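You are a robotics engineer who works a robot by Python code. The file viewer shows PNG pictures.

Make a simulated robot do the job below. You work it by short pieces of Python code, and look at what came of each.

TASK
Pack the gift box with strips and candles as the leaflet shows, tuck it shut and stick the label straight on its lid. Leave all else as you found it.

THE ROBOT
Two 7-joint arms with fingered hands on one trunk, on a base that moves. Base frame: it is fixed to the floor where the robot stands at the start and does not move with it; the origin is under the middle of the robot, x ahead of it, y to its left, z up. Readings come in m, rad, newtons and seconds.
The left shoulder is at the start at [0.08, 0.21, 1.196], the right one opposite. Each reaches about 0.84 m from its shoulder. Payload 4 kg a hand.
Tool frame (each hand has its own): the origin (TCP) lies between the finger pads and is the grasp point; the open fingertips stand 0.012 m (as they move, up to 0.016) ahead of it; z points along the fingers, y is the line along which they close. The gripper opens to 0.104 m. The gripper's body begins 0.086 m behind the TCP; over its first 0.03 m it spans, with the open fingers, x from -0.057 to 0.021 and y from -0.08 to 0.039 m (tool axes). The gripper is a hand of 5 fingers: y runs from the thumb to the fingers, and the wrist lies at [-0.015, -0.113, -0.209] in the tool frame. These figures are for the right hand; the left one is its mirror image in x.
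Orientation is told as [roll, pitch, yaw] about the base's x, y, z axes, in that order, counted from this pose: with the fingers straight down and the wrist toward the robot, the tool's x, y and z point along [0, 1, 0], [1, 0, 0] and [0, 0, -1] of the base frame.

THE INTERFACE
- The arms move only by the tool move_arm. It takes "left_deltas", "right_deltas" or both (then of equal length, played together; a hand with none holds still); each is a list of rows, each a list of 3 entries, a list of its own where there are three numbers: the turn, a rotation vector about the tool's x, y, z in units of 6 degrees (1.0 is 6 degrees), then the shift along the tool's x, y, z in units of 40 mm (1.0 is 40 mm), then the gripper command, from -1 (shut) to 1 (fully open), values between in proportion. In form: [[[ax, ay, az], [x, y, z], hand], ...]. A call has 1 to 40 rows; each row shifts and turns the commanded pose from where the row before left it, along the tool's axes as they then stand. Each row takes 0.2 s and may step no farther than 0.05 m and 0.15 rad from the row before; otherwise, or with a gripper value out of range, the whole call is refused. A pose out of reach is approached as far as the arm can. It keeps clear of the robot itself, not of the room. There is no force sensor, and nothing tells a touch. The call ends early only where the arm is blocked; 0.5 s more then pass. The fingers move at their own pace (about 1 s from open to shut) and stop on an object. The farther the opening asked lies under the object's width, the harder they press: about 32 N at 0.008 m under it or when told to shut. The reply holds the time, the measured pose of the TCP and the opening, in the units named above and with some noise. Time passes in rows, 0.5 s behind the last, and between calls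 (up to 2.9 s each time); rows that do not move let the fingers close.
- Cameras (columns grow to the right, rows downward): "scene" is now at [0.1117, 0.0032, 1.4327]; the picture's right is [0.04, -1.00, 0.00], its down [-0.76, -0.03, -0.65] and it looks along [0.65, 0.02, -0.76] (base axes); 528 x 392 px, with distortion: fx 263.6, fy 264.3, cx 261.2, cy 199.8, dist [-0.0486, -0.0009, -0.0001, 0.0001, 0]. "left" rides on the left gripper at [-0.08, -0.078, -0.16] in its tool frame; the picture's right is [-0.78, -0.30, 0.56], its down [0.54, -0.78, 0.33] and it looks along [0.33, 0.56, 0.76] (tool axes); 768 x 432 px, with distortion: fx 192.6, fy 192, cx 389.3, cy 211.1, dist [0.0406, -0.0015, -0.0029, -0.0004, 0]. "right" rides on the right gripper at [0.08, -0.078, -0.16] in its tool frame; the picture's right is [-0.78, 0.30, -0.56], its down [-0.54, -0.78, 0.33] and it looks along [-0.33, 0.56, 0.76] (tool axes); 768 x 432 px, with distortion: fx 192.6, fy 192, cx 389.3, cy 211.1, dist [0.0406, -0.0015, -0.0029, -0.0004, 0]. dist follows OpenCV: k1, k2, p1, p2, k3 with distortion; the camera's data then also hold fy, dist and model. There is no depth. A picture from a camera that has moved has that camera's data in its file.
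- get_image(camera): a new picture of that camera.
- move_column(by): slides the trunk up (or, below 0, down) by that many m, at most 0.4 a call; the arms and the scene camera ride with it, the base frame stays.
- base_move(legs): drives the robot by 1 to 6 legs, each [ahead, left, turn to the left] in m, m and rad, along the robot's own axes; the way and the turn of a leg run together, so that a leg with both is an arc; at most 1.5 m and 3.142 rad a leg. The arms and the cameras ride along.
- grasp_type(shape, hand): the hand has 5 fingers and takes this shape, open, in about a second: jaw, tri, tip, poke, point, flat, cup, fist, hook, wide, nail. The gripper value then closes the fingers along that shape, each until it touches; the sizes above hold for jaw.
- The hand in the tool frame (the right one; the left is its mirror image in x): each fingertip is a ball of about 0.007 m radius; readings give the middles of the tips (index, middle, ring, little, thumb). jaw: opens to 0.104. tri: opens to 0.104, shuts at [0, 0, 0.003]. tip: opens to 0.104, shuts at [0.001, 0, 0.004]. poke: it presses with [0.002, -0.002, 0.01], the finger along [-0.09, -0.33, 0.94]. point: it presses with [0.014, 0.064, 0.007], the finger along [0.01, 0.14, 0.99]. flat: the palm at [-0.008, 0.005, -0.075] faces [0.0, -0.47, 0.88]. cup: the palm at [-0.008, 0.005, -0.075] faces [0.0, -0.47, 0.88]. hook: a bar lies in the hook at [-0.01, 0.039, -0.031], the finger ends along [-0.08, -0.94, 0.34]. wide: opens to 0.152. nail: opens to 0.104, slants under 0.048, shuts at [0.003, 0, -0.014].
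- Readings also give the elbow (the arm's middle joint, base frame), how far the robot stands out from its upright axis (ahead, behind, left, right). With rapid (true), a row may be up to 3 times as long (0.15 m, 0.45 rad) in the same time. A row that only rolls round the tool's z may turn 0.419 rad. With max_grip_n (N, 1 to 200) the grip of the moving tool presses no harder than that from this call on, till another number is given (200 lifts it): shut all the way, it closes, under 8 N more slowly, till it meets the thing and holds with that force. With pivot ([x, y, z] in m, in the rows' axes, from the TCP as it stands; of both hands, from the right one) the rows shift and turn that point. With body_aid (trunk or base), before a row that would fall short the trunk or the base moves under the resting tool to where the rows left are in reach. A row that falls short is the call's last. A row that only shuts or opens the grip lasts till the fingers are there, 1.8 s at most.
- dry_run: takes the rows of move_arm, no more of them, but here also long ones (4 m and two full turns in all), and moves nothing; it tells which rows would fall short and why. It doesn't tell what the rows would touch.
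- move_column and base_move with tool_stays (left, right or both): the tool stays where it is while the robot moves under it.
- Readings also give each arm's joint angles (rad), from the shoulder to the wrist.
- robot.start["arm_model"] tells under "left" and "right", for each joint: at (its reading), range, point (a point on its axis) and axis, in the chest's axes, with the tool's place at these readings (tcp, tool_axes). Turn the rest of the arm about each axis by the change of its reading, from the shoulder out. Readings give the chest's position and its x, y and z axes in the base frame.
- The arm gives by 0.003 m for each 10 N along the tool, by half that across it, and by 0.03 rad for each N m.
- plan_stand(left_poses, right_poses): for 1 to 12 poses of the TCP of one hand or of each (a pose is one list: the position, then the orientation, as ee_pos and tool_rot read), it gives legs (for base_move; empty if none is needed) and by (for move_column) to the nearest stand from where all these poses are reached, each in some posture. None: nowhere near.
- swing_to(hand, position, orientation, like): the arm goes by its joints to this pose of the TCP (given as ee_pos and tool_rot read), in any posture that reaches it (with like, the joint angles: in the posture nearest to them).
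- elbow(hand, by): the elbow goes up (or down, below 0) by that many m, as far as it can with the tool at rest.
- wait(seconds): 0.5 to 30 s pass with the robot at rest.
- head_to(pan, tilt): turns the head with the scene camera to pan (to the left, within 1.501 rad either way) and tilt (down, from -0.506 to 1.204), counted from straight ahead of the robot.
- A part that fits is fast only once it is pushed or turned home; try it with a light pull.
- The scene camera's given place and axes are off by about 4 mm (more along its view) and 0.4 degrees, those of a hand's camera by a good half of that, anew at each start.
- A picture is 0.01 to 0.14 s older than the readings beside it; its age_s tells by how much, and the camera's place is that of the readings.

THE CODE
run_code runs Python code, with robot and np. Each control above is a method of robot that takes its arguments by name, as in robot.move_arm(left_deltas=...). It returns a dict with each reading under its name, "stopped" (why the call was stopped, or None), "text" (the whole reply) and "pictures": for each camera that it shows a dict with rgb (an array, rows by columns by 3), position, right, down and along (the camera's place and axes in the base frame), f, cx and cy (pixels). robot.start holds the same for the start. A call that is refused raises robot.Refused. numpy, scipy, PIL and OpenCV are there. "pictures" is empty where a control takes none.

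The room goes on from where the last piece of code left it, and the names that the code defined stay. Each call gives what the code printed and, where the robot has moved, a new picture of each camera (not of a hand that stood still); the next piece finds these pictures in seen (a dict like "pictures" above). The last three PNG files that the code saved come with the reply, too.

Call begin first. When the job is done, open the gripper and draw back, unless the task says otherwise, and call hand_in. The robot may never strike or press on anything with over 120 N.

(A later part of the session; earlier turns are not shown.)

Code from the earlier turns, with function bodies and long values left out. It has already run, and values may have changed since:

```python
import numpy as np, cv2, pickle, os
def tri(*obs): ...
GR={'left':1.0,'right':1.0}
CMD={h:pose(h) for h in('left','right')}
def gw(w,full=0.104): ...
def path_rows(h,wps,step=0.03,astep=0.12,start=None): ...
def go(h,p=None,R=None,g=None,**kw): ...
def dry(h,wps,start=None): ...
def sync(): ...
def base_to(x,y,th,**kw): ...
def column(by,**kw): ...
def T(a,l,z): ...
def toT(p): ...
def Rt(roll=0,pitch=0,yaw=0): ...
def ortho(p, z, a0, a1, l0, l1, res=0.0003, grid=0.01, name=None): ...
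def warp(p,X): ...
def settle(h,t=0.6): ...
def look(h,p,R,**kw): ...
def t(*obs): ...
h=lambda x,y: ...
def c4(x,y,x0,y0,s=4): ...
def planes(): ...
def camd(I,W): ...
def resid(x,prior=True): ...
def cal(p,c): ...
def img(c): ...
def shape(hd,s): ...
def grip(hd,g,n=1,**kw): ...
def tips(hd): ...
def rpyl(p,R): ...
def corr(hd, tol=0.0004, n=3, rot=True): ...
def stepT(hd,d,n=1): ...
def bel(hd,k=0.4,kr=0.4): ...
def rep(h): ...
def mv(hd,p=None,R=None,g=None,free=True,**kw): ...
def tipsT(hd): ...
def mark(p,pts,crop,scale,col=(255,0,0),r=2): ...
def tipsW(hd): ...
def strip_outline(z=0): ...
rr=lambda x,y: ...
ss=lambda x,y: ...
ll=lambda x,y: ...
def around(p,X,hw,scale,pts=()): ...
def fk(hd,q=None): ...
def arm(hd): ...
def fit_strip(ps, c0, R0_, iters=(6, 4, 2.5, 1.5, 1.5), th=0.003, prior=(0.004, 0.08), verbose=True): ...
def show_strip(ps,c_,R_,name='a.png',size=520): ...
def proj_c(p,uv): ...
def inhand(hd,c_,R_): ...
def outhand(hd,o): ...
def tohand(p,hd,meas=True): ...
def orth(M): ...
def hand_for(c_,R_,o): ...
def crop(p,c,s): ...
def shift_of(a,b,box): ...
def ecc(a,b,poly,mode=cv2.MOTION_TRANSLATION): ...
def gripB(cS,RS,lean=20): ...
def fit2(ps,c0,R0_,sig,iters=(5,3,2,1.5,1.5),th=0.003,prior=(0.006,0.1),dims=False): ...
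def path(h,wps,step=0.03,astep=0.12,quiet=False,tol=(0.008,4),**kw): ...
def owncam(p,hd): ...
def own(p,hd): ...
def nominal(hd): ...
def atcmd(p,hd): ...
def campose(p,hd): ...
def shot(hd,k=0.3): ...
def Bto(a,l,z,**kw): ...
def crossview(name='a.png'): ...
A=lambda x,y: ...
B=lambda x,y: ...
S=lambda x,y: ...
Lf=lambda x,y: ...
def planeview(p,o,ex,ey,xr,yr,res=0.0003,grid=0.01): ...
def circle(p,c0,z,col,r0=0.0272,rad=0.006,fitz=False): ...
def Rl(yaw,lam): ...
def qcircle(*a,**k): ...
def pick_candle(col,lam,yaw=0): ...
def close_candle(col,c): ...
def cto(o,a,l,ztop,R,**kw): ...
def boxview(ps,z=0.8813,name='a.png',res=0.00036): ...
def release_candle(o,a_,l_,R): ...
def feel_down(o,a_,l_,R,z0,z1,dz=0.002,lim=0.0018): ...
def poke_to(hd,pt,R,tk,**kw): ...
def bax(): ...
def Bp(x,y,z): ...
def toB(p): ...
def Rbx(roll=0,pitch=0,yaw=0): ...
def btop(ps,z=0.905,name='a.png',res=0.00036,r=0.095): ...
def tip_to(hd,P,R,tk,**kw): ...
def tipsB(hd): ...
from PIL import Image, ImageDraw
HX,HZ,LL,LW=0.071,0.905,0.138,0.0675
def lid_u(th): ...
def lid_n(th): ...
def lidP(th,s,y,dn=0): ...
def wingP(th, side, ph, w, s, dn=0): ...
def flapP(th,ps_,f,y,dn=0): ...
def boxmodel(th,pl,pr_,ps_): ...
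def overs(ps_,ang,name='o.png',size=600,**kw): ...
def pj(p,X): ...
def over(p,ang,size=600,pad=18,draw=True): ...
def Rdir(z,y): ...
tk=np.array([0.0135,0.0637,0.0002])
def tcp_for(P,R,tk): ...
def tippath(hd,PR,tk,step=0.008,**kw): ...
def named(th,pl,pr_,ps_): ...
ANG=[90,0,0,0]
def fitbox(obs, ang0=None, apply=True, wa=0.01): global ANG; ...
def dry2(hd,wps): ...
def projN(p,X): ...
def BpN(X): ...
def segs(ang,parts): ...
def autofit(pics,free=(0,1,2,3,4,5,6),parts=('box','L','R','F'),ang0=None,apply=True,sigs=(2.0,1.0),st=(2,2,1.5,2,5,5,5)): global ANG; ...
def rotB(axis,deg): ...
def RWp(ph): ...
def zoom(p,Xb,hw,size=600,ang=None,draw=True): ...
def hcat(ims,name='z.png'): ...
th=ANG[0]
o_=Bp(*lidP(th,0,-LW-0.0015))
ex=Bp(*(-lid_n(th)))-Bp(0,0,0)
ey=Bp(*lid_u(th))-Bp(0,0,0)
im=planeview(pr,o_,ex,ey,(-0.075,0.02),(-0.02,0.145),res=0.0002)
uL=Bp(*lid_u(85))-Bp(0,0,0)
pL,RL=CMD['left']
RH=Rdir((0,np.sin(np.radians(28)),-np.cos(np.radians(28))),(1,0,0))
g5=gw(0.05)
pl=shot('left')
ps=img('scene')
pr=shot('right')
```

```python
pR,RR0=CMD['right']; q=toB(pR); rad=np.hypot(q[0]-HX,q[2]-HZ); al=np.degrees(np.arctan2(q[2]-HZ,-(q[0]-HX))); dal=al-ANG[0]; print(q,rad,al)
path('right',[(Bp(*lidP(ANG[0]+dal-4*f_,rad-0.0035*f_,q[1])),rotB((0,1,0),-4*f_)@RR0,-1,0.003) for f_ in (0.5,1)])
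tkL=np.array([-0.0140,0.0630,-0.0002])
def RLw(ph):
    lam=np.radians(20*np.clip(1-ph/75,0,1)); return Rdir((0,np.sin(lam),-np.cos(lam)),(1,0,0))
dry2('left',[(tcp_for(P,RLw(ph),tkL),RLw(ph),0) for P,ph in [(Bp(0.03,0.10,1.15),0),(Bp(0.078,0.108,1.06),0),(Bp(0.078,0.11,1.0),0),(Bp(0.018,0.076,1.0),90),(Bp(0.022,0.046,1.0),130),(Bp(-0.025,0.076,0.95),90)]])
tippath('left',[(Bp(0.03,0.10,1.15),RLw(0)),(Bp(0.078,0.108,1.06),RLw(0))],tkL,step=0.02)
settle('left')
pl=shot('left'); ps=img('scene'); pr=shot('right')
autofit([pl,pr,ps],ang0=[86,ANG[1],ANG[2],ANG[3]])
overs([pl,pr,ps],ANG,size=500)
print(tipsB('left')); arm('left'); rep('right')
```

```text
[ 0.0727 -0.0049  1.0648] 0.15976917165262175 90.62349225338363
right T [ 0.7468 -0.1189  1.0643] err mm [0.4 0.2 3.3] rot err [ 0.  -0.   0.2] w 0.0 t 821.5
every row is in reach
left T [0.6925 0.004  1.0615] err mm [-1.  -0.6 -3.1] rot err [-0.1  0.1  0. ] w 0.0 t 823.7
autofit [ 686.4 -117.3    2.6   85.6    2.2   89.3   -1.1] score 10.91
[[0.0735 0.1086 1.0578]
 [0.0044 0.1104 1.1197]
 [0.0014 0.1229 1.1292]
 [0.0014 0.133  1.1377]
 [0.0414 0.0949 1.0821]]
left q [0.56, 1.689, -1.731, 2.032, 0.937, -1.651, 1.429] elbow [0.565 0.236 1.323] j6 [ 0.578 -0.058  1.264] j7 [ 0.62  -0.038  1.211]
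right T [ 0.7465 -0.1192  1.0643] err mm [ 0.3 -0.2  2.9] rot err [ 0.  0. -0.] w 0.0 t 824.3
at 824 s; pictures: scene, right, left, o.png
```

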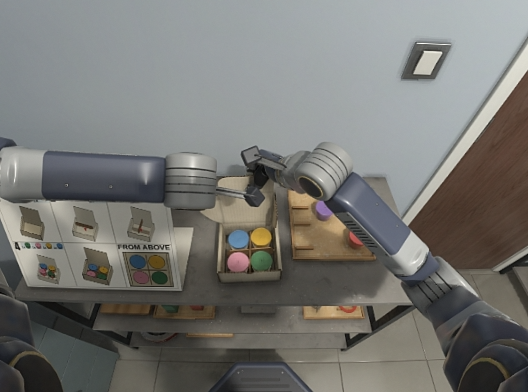

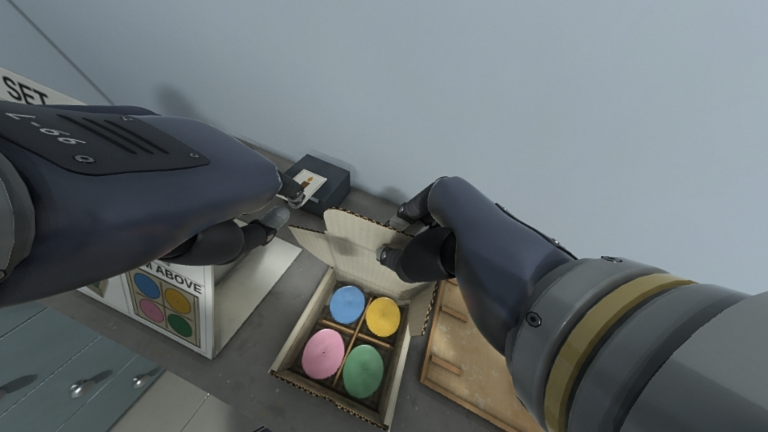

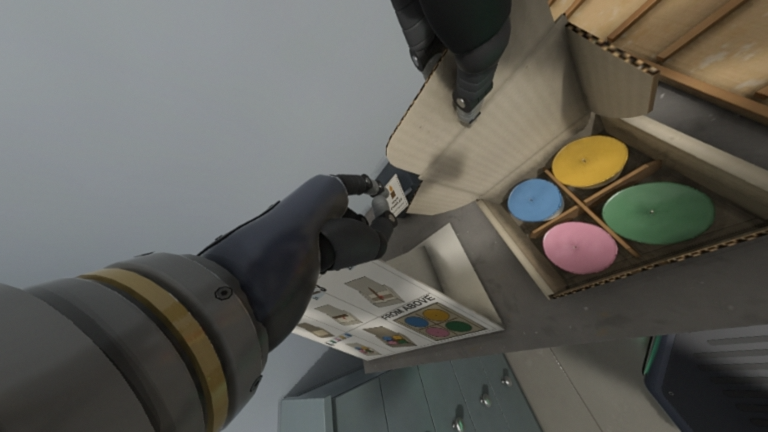

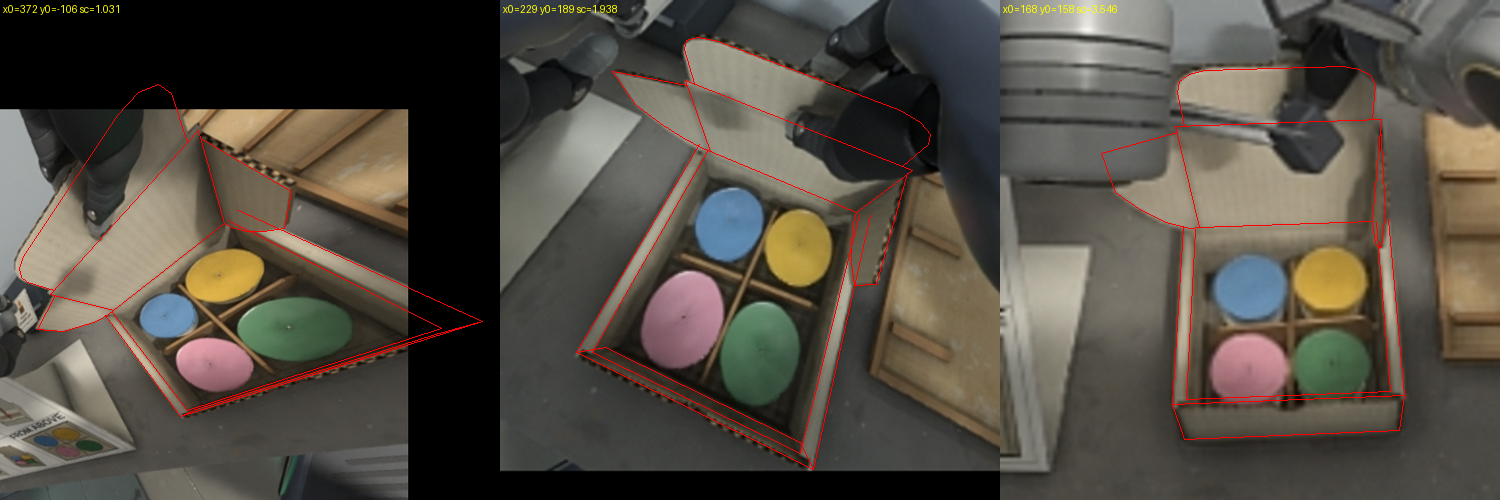

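```python
th=ANG[0]
P0=wingP(th,1,0,0.043,0.098,-0.0145)
tippath('left',[(Bp(P0[0]+0.002,P0[1],1.035),RLw(0)),(Bp(*P0),RLw(0))],tkL,step=0.008)
print(tipsB('left')[[0,3,4]])
tippath('left',[(Bp(*wingP(th,1,ph,0.043,0.098,-0.0085)),RLw(ph)) for ph in (0,10,20,30,45)],tkL,step=0.004)
settle('left')
pl=shot('left'); ps=img('scene'); pr=shot('right')
autofit([pr,ps],ang0=[ANG[0],45,ANG[2],ANG[3]])
overs([pl,pr,ps],ANG,size=500)
print(tipsB('left')); arm('left'); rep('right')
```

```text
left T [0.6964 0.0052 1.0068] err mm [ 0.8 -1.7 -1.6] rot err [-0.1 -0.1  0.2] w 0.0 t 827.1
[[0.0778 0.1094 1.0026]
 [0.0057 0.1338 1.0825]
 [0.0457 0.0957 1.0269]]
left T [ 0.6589 -0.0019  1.0018] err mm [ 1.7 -1.1 -0.8] rot err [-0.3 -0.2  0.7] w 0.0 t 829.6
autofit [ 687.2 -116.9    2.6   84.9   49.3   88.6   -2.4] score 7.69
[[ 0.0394  0.1035  1.0004]
 [-0.03    0.1178  1.0602]
 [-0.0331  0.132   1.0669]
 [-0.0333  0.1437  1.0731]
 [ 0.0073  0.095   1.027 ]]
left q [0.714, 1.517, -1.887, 2.162, 0.686, -1.477, 1.604] elbow [0.536 0.272 1.276] j6 [ 0.543 -0.021  1.212] j7 [ 0.585 -0.011  1.156]
right T [ 0.7446 -0.1194  1.0628] err mm [-1.  -0.3  1.1] rot err [ 0.  -0.1 -0. ] w 0.0003 t 830.3
at 830 s; pictures: scene, left, o.png
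```

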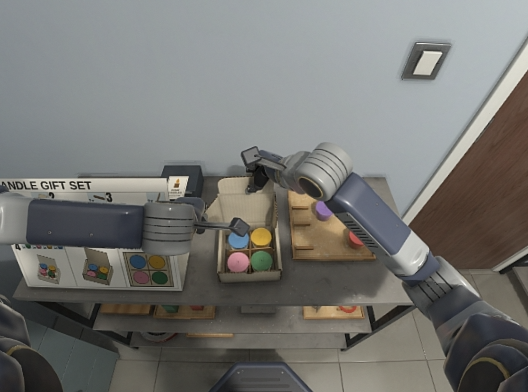

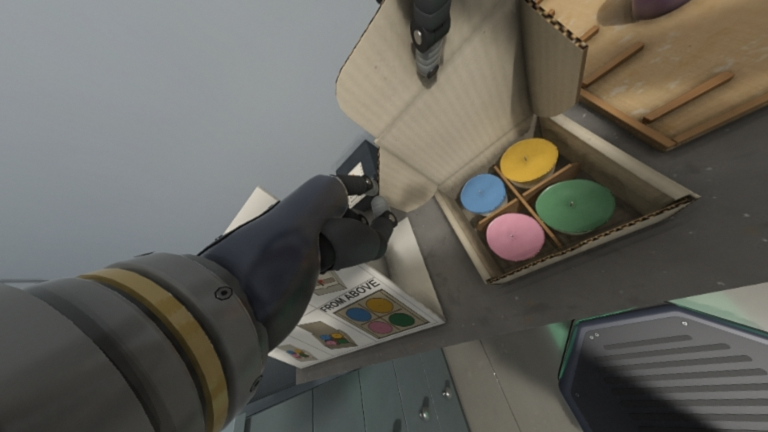

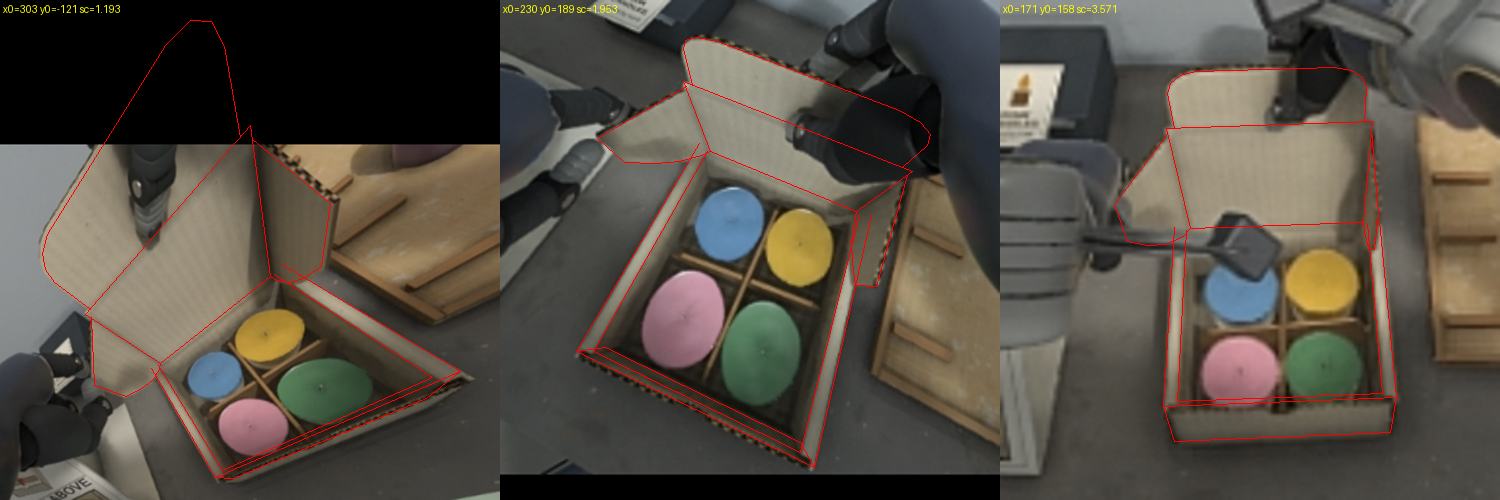

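```python
pR,RR=CMD['right']
path('right',[(pR-0.0012*(Bp(*lid_u(85))-Bp(0,0,0)),RR,-1,0.002)],quiet=True)
th=ANG[0]
tippath('left',[(Bp(*wingP(th,1,ph,0.043,0.098,-0.0085)),RLw(ph)) for ph in (55,65,75,85,95,104)],tkL,step=0.004)
settle('left')
pl=shot('left'); ps=img('scene'); pr=shot('right')
autofit([pr,ps],ang0=[ANG[0],104,ANG[2],ANG[3]])
overs([pl,pr,ps],ANG,size=500,name='o1.png')
print(tipsB('left')[[0,3,4]]); arm('left'); rep('right')
tippath('left',[(Bp(*wingP(th,1,ph,0.043,0.098,-0.0085)),RLw(ph)) for ph in (90,75,60,48)],tkL,step=0.006)
tippath('left',[(Bp(0.042,0.106,1.07),RLw(45))],tkL,step=0.015)
pl=shot('left'); ps=img('scene'); pr=shot('right')
autofit([pr,ps],ang0=[ANG[0],66,ANG[2],ANG[3]])
overs([pl,pr,ps],ANG,size=500,name='o2.png')
```

```text
left T [ 0.6398 -0.0413  0.9975] err mm [ 0.5 -1.6 -1. ] rot err [-0.2  0.2  0.1] w 0.0961 t 833.9
autofit [ 685.9 -116.7    2.8   85.6  104.4   88.9   -1.1] score 7.55
[[ 0.021   0.0632  0.9971]
 [-0.0517  0.1149  1.0647]
 [-0.012   0.0597  1.0255]]
left q [0.686, 1.461, -1.894, 2.211, 0.634, -1.447, 1.723] elbow [0.542 0.266 1.258] j6 [ 0.524 -0.03   1.207] j7 [ 0.566 -0.028  1.151]
right T [ 0.7458 -0.12    1.0632] err mm [ 0.1 -1.1  2. ] rot err [-0.  -0.2  0.1] w 0.0006 t 834.5
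left T [ 0.6539 -0.0024  1.0023] err mm [ 0.4 -0.8  0.5] rot err [-0.1 -0.1 -0.1] w 0.0003 t 836.5
left T [0.6593 0.0013 1.0707] err mm [ 0.1 -0.8 -1.1] rot err [ 0.1  0.1 -0.1] w 0.0003 t 837.9
autofit [ 685.7 -116.6    2.9   85.5   70.1   88.8   -2.5] score 8.07
at 838 s; pictures: scene, left, o1.png, o2.png
```

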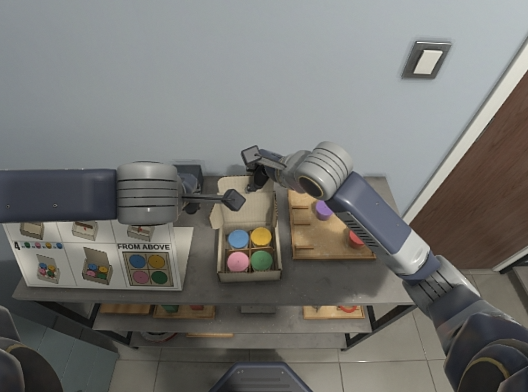

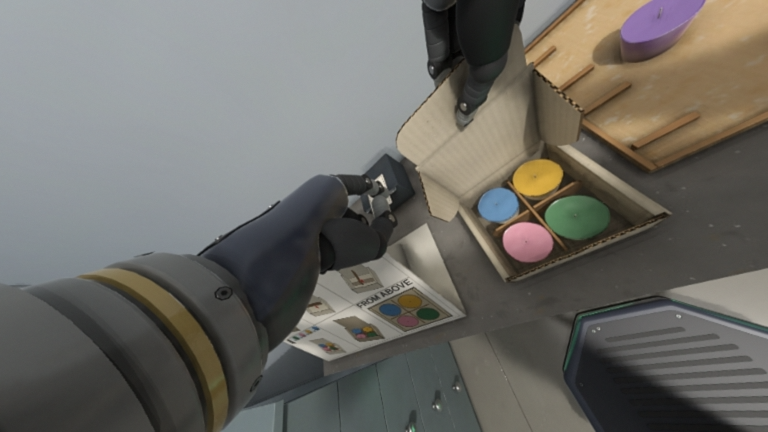

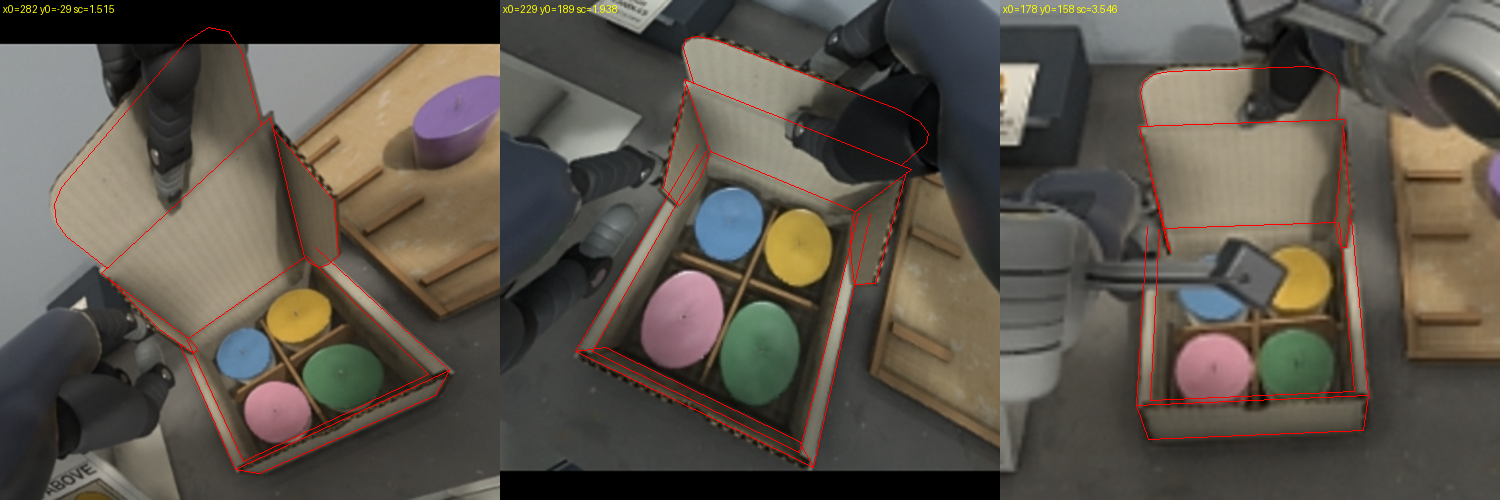

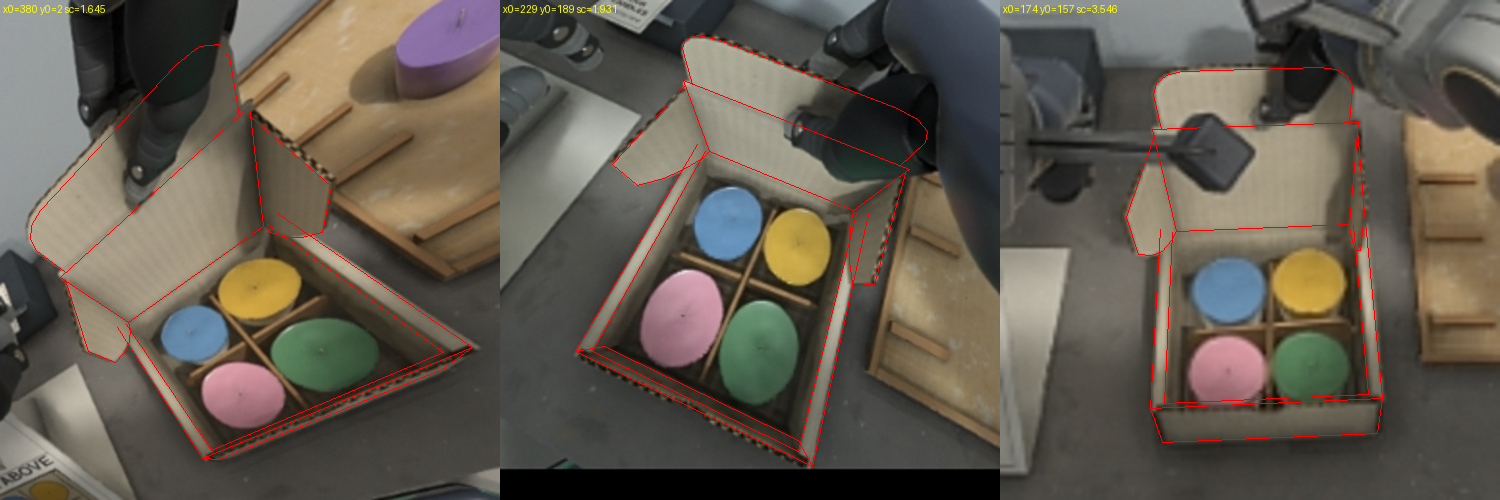

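```python
RLp=Rbx(pitch=-12)
tippath('left',[(Bp(0.035,0.135,1.14),RLw(45)),(Bp(0.04,0.17,1.17),RLp)],tkL,step=0.02,quiet=True)
pR,RR=CMD['right']; uL=Bp(*lid_u(86))-Bp(0,0,0)
path('right',[(pR+0.003*uL,RR,-1,0.002)],quiet=True)
grip('right',gw(0.05),2)
pR,RR=CMD['right']
path('right',[(pR+0.035*uL,RR,gw(0.05),0.012),(Bp(0.065,-0.005,1.135),Rbx(pitch=-8),gw(0.05),0.015)],quiet=True)
grip('right',-1,2,max_grip_n=25)
settle('right')
pl=shot('left'); ps=img('scene'); pr=shot('right')
autofit([pl,pr,ps],ang0=[89,ANG[1],ANG[2],0])
overs([pl,pr,ps],ANG,size=500)
print(tips('right')); print(tipsB('right')); arm('right'); print(flapP(ANG[0],ANG[3],0.056,0))
```

```text
autofit [ 685.  -117.4    2.2   88.7   68.9   87.4   -2.5] score 11.85
[[ 0.0071  0.004   0.0047]
 [-0.011   0.0024  0.0028]
 [-0.0285  0.0046  0.0006]
 [-0.0434  0.0061 -0.012 ]
 [-0.0004  0.001   0.0001]]
[[ 0.0702  0.0037  1.1288]
 [ 0.0685 -0.0144  1.1305]
 [ 0.0705 -0.0319  1.133 ]
 [ 0.0703 -0.0468  1.1456]
 [ 0.0666 -0.0038  1.1329]]
right q [0.096, 1.23, -1.101, 1.73, 0.459, -1.819, 1.117] elbow [ 0.602 -0.403  1.177] j6 [ 0.607 -0.141  1.325] j7 [ 0.657 -0.139  1.275]
[0.0688 0.     1.099 ]
at 849 s; pictures: scene, right, left, o.png
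```

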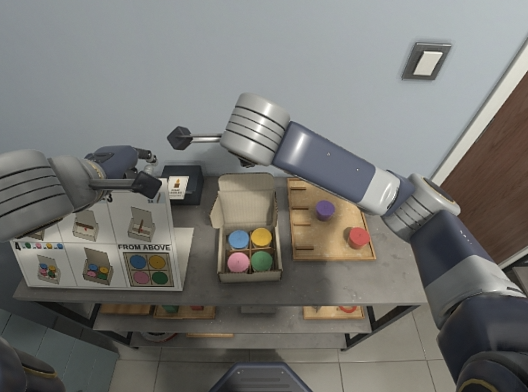

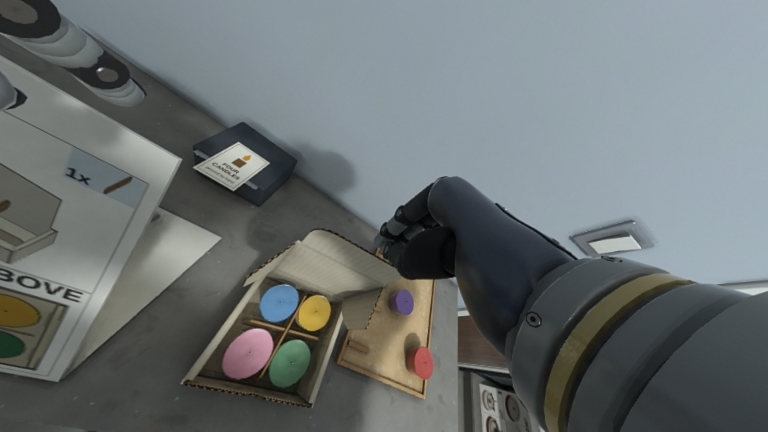

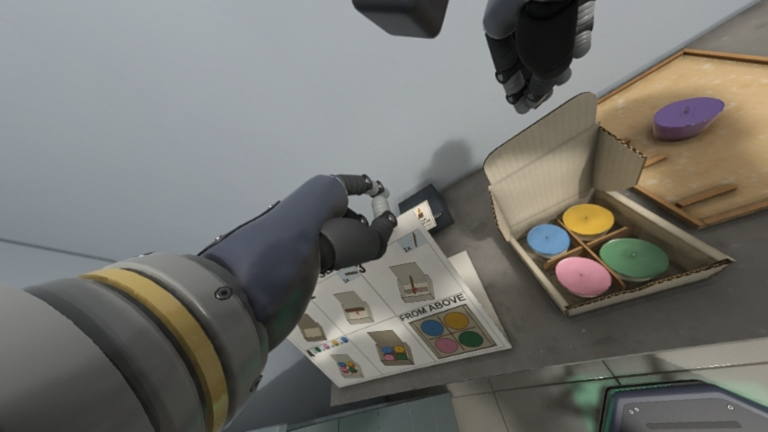

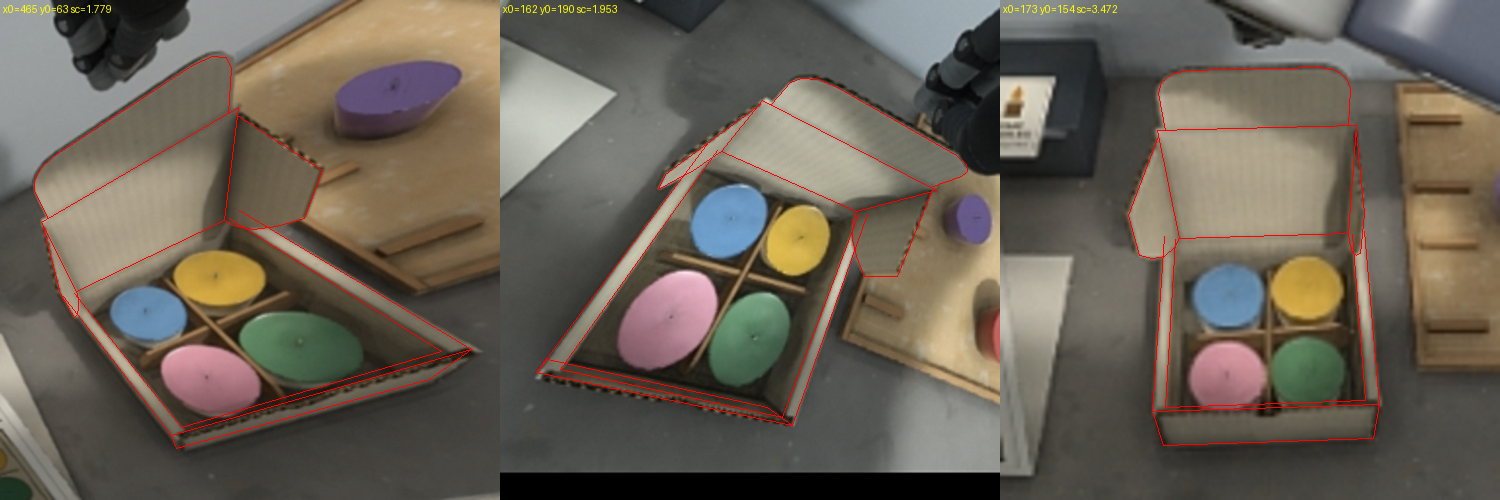

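```python
gG=-0.985
grip('right',gw(0.012),2); grip('right',gG,3)
tp=tips('right'); print(tp)
tg=np.array([0.0,(tp[[0,1],1].mean()+tp[4,1])/2,0.0035+0.0043]); print(tg)
GR['right']=gG
th=ANG[0]; top=flapP(ANG[0],ANG[3],0.056,0.003); print(top)
tippath('right',[(Bp(top[0],top[1],top[2]+0.012),Rbx(pitch=-10))],tg,step=0.008)
settle('right')
pl=shot('left'); ps=img('scene'); pr=shot('right')
autofit([pl,pr,ps])
print(flapP(ANG[0],ANG[3],0.056,0.003)); print(tipsB('right'))
hcat([zoom(pl,top,45,500),zoom(pr,top,45,500),zoom(ps,top,30,500)])
```

```text
[[ 0.0063  0.0055  0.0037]
 [-0.0094  0.0033  0.0039]
 [-0.0275  0.0027  0.0002]
 [-0.0423  0.0057 -0.0115]
 [-0.0006 -0.0006  0.0009]]
[0.     0.0019 0.0078]
[0.0688 0.003  1.099 ]
right T [ 0.7502 -0.1105  1.1164] err mm [-0.3  1.4 -1.9] rot err [-0.3  0.3 -0. ] w 0.0 t 852.3
autofit [ 683.8 -117.5    2.3   89.2   68.8   87.9   -1.1] score 11.5
[0.0696 0.003  1.099 ]
[[ 0.0668  0.0107  1.114 ]
 [ 0.0719 -0.0083  1.1133]
 [ 0.0693 -0.0233  1.1172]
 [ 0.0703 -0.038   1.1293]
 [ 0.0697  0.0017  1.117 ]]
at 853 s; pictures: scene, right, z.png
```

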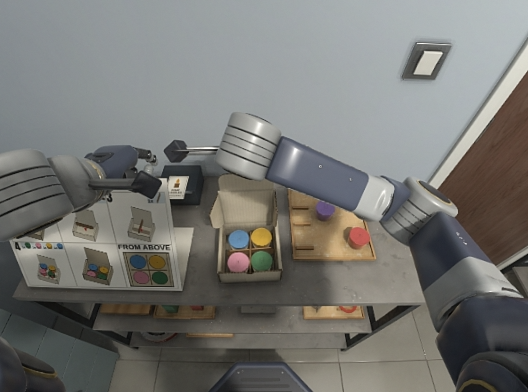

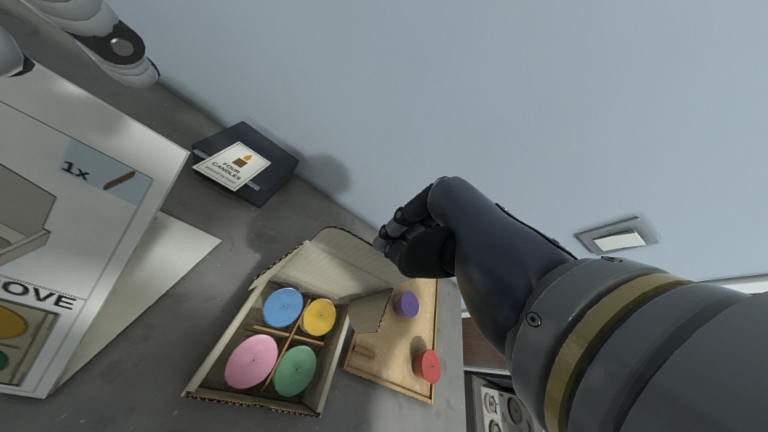

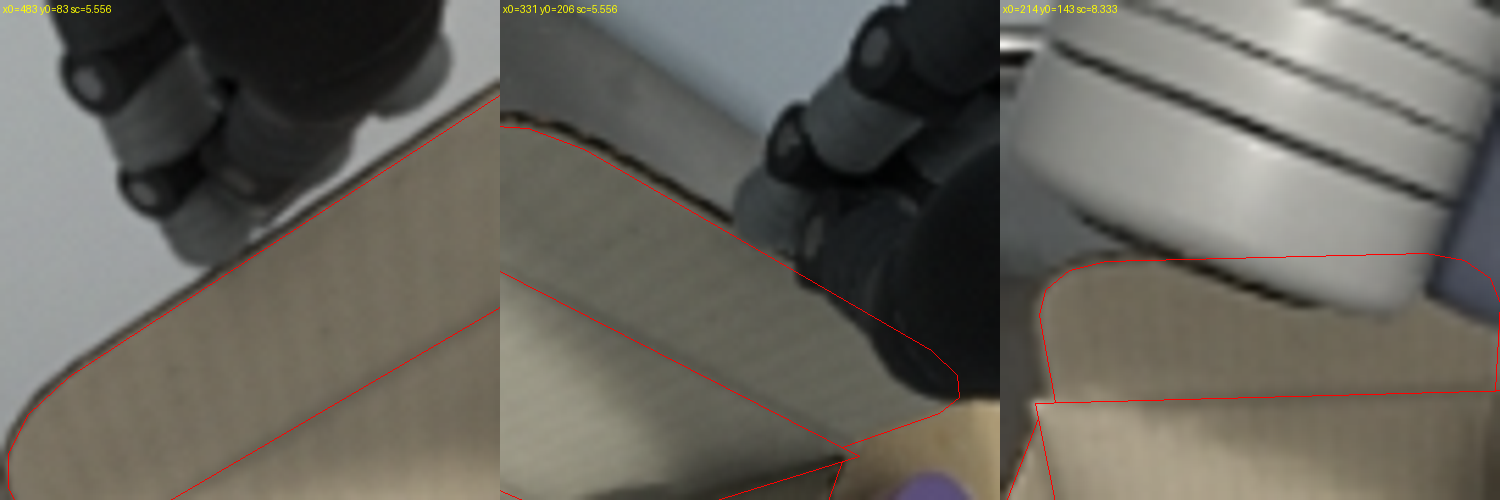

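```python
for w_ in (0.006,0.003,0.002):
    grip('right',gw(0.014),2); grip('right',gw(w_),3)
    print(w_,gw(w_),tips('right').round(4).tolist())
```

```text
0.006 -0.8846153846153846 [[0.0059, 0.0113, 0.0041], [-0.011, 0.0102, 0.0043], [-0.0275, 0.0113, 0.0002], [-0.0425, 0.0128, -0.0122], [0.0004, -0.0108, 0.0028]]
0.003 -0.9423076923076923 [[0.0059, 0.0079, 0.0039], [-0.0104, 0.0077, 0.0041], [-0.0275, 0.0096, -0.0006], [-0.0423, 0.0119, -0.0125], [-0.0006, -0.009, 0.003]]
0.002 -0.9615384615384616 [[0.0048, 0.0035, 0.0036], [-0.0104, 0.0002, 0.0022], [-0.0279, 0.0035, -0.0007], [-0.0423, 0.0056, -0.0112], [-0.0014, -0.0011, 0.0012]]
at 860 s; pictures: scene
```

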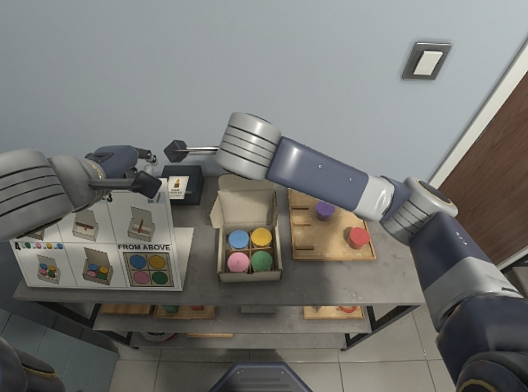

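```python
pR,RR=CMD['right']
RF=Rdir((0.2,0.35,-0.9),(1,0.3,0))
path('right',[(Bp(0.02,-0.04,1.14),RF,gw(0.003),0.02)],quiet=True)
shape('right','point')
top=flapP(ANG[0],ANG[3],0.056,0.0,-0.0015); print(top)
dry2('right',[(tcp_for(Bp(*P),RF,tk),RF,0) for P in [top+[0,0,0.02],top+[-0.03,0,0.0],top+[-0.056,0,-0.07]]])
tippath('right',[(Bp(*(top+[0,0,0.035])),RF),(Bp(*(top+[0,0,0.014])),RF)],tk,step=0.01)
settle('right')
pl=shot('left'); ps=img('scene'); pr=shot('right')
autofit([pl,pr,ps])
print(flapP(ANG[0],ANG[3],0.056,0.0,-0.0015)); print(tips('right')[0],tipsB('right')[0]); arm('right')
hcat([zoom(pl,top,45,500),zoom(pr,top,45,500),zoom(ps,top,30,500)])
```

```text
[0.0711 0.     1.099 ]
every row is in reach
right T [ 0.6991 -0.1412  1.09  ] err mm [-0.5  0.3 -1.1] rot err [ 0.1  0.1 -0.1] w 0.0 t 864.6
autofit [ 685.3 -117.2    2.6   89.    69.2   85.2   -1.4] score 11.71
[0.0704 0.     1.099 ]
[0.0141 0.063  0.0003] [0.0683 0.     1.1119]
right q [0.6, 0.801, -1.276, 2.128, 0.391, -1.332, 0.941] elbow [ 0.487 -0.493  1.073] j6 [ 0.555 -0.257  1.246] j7 [ 0.605 -0.227  1.207]
at 865 s; pictures: scene, right, z.png
```

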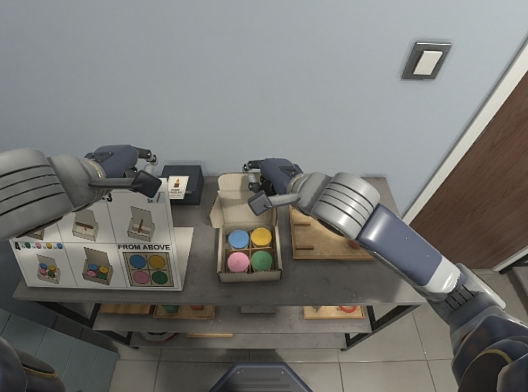

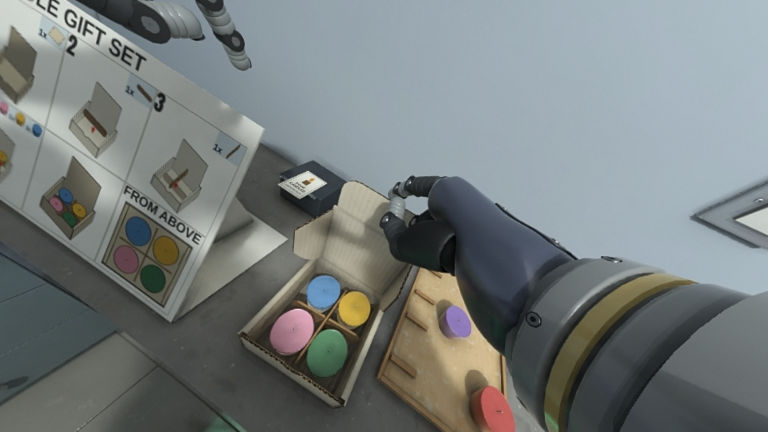

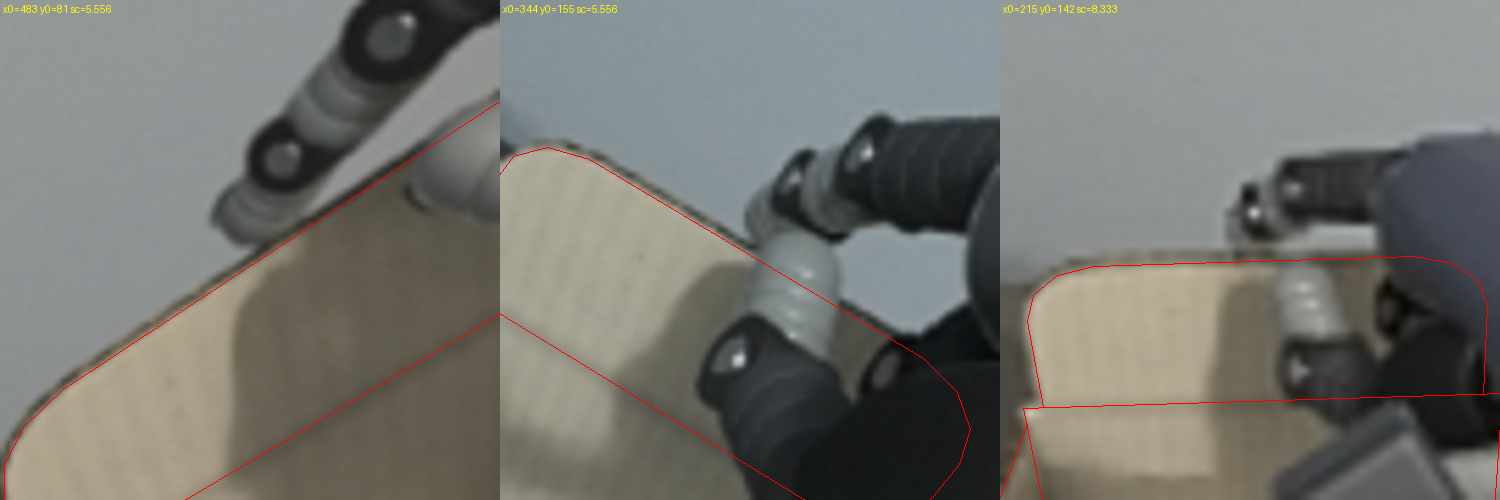

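```python
def ballF(th,q,y=0.0): return flapP(th,q,0.056,y,-0.003)+np.array([0.0005,0,0.006])
print(ballF(89,-1.4))
tippath('right',[(Bp(*(ballF(89,-1.4)+[0,0,0.004])),RF)],tk,step=0.002); settle('right'); print(tipsB('right')[0])
seq=[(Bp(*(ballF(89,-1.4)+[0,0,0.0])),RF),(Bp(*(ballF(88,-1)+[0,0,-0.0007])),RF),(Bp(*(ballF(85,2)+[0,0,-0.001])),RF),(Bp(*(ballF(82,6)+[0,0,-0.0012])),RF)]
tippath('right',seq,tk,step=0.002)
pl=shot('left'); ps=img('scene'); pr=shot('right')
autofit([pl,pr,ps],ang0=[83,ANG[1],ANG[2],5])
print(tipsB('right')[0],flapP(ANG[0],ANG[3],0.056,0.0,-0.0015))
top=flapP(ANG[0],ANG[3],0.04,0.0)
hcat([zoom(pl,top,60,500),zoom(pr,top,60,500),zoom(ps,top,40,500)])
```

```text
[0.0725 0.     1.105 ]
right T [ 0.703  -0.1406  1.0862] err mm [ 0.5  0.1 -0.9] rot err [ 0.1  0.1 -0.1] w 0.0 t 865.9
[0.0721 0.0005 1.108 ]
right T [ 0.6728 -0.1417  1.0792] err mm [ 1.1  0.4 -0.5] rot err [ 0.1 -0.  -0.2] w 0.0959 t 870.6
autofit [ 685.  -117.     2.9   77.9   68.5   85.3   -0.6] score 10.9
[ 0.0385 -0.0015  1.0984] [0.0324 0.     1.0951]
at 871 s; pictures: scene, right, z.png
```

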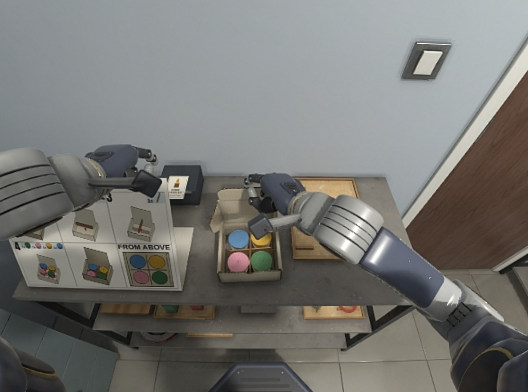

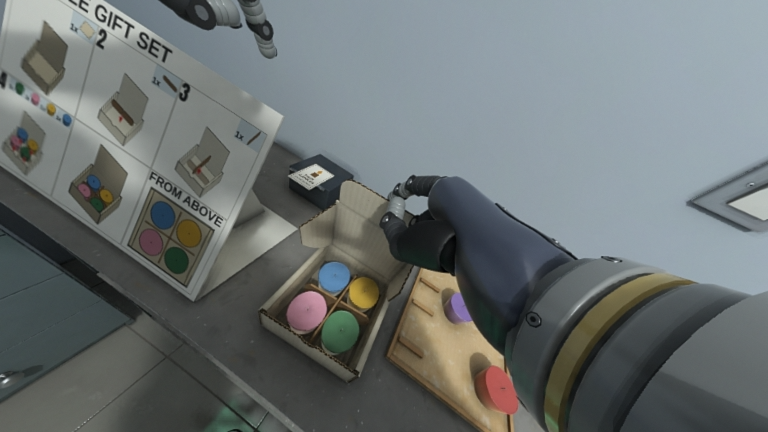

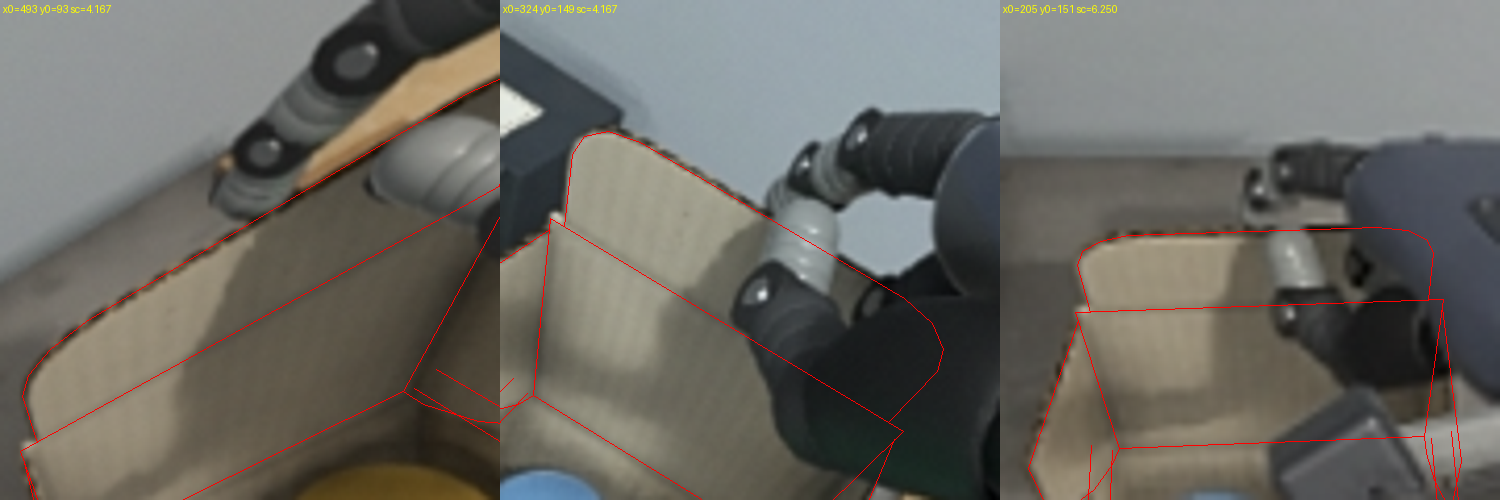

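```python
camL=np.array([-0.08,-0.078,-0.16])
RS=Rdir((0.05,-0.35,-0.94),(0.25,-1,0))
pS=T(0.735,0.17,1.27)-RS@camL; print(toT(pS), toT(pS+RS@tkL), toT(pS+RS@np.array([0.015,-0.113,-0.209])), toT(pS+RS@np.array([0,-0.05,-0.06])))
dry2('left',[(pS+[0,0,0.03],RS,0),(pS,RS,0)])
```

```text
[0.8445 0.0684 1.1444] [0.8491 0.0081 1.1672] [0.8125 0.2458 1.2999] [0.8262 0.1337 1.1831]
every row is in reach
at 871 s; pictures: scene
```

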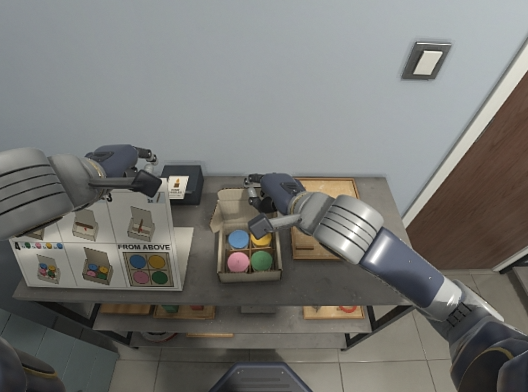

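```python
pS=T(0.735,0.07,1.235)-RS@camL
path('left',[(T(0.80,0.07,1.18),RS,None,0.03),(pS,RS,None,0.02)])
settle('left')
pl=shot('left'); ps=img('scene'); pr=shot('right')
autofit([pl,pr,ps])
print(tipsB('right')[0],flapP(ANG[0],ANG[3],0.056,0.0,-0.0015))
top=flapP(ANG[0],ANG[3],0.04,0.0)
hcat([zoom(pl,top,60,700),zoom(pl,top,60,700,draw=False)])
```

```text
left T [ 0.8448 -0.0321  1.1085] err mm [ 0.3 -0.5 -0.9] rot err [-0.   0.   0.1] w 0.0003 t 875.0
autofit [ 685.7 -116.9    3.2   78.6   67.7   92.5    1.1] score 10.2
[ 0.042  -0.001   1.0997] [0.0331 0.     1.0953]
at 876 s; pictures: scene, right, left, z.png
```

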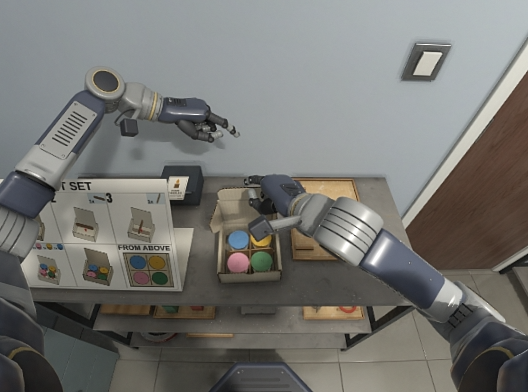

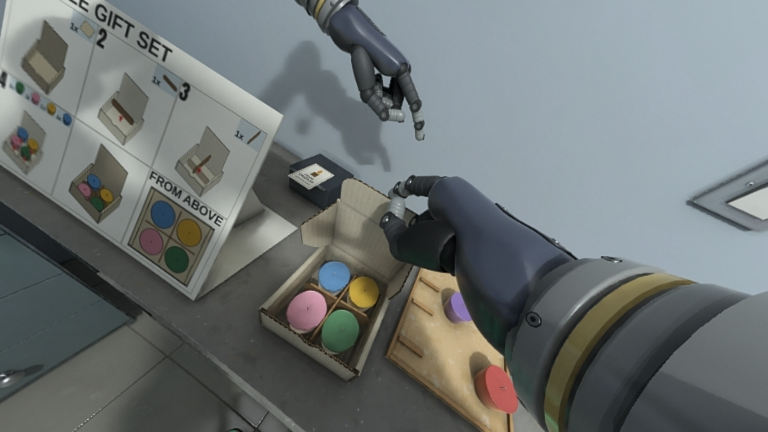

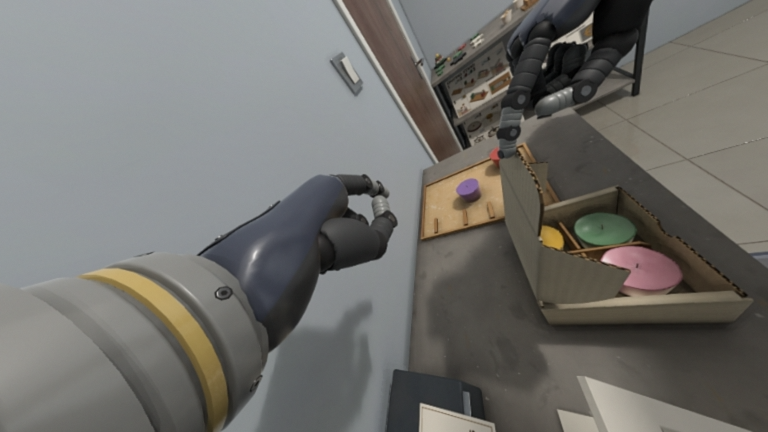

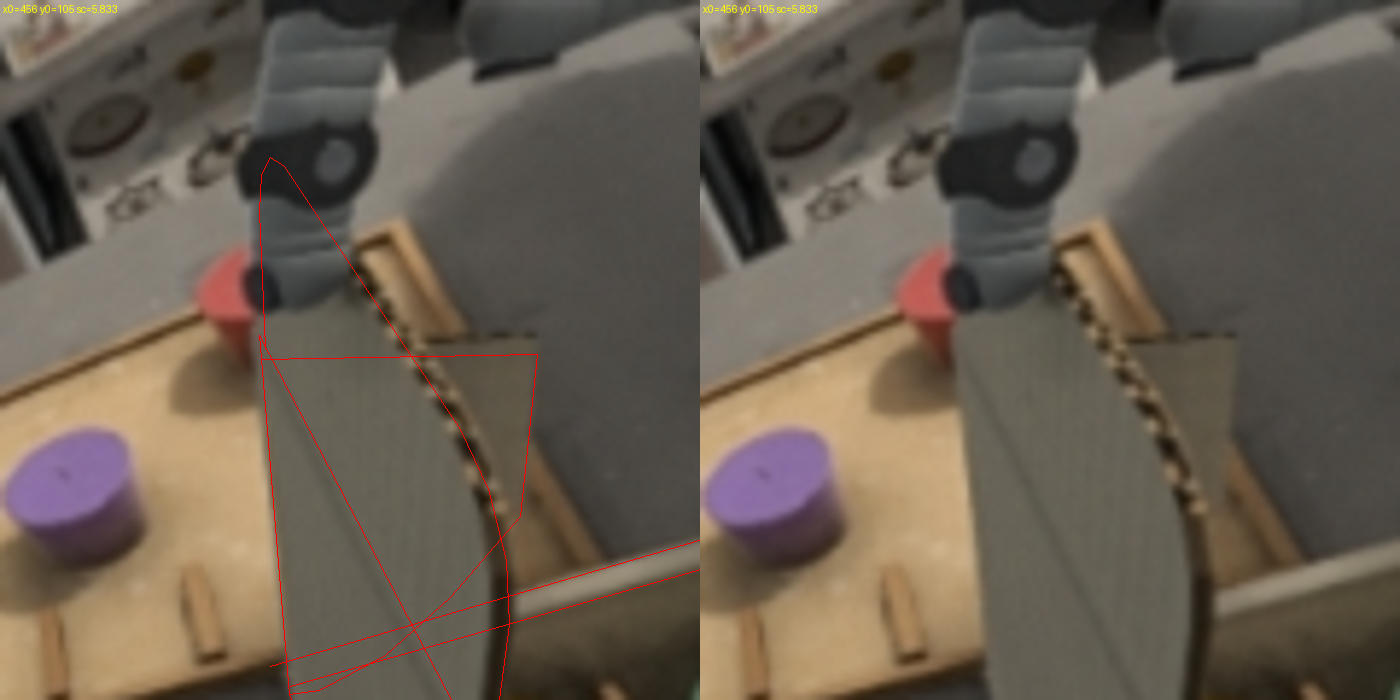

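```python
pS=T(0.745,0.095,1.24)-RS@camL
path('left',[(pS,RS,None,0.02)],quiet=True)
tippath('right',[(Bp(0.06,0,1.103),RF),(Bp(0.078,0,1.106),RF),(Bp(0.078,0,1.14),RF)],tk,step=0.008,quiet=True)
path('right',[(Bp(0.02,-0.01,1.14),Rbx(pitch=-10),None,0.02)],quiet=True)
shape('right','jaw'); grip('right',gw(0.04))
pl=shot('left'); ps=img('scene'); pr=shot('right')
autofit([pl,pr,ps],ang0=[88,ANG[1],88,0])
overs([pl,pr,ps],ANG,size=500)
def Rp(p): return Rbx(pitch=-p)
dry2('right',[(Bp(0.066,0.012,1.125),Rp(5),0),(Bp(0.07,0.012,1.06),Rp(5),0),(Bp(0.08,0.012,1.052),Rp(45),0),(Bp(0.09,0.012,1.045),Rp(70),0),(Bp(0.095,0.012,1.043),Rp(85),0)])
arm('right')
```

```text
autofit [ 685.3 -117.3    2.7   88.2   69.2   88.9    1.6] score 10.7
every row is in reach
right q [0.096, 1.203, -1.11, 1.915, 0.428, -1.95, 1.183] elbow [ 0.6   -0.402  1.168] j6 [ 0.556 -0.149  1.326] j7 [ 0.607 -0.146  1.278]
at 883 s; pictures: scene, right, left, o.png
```

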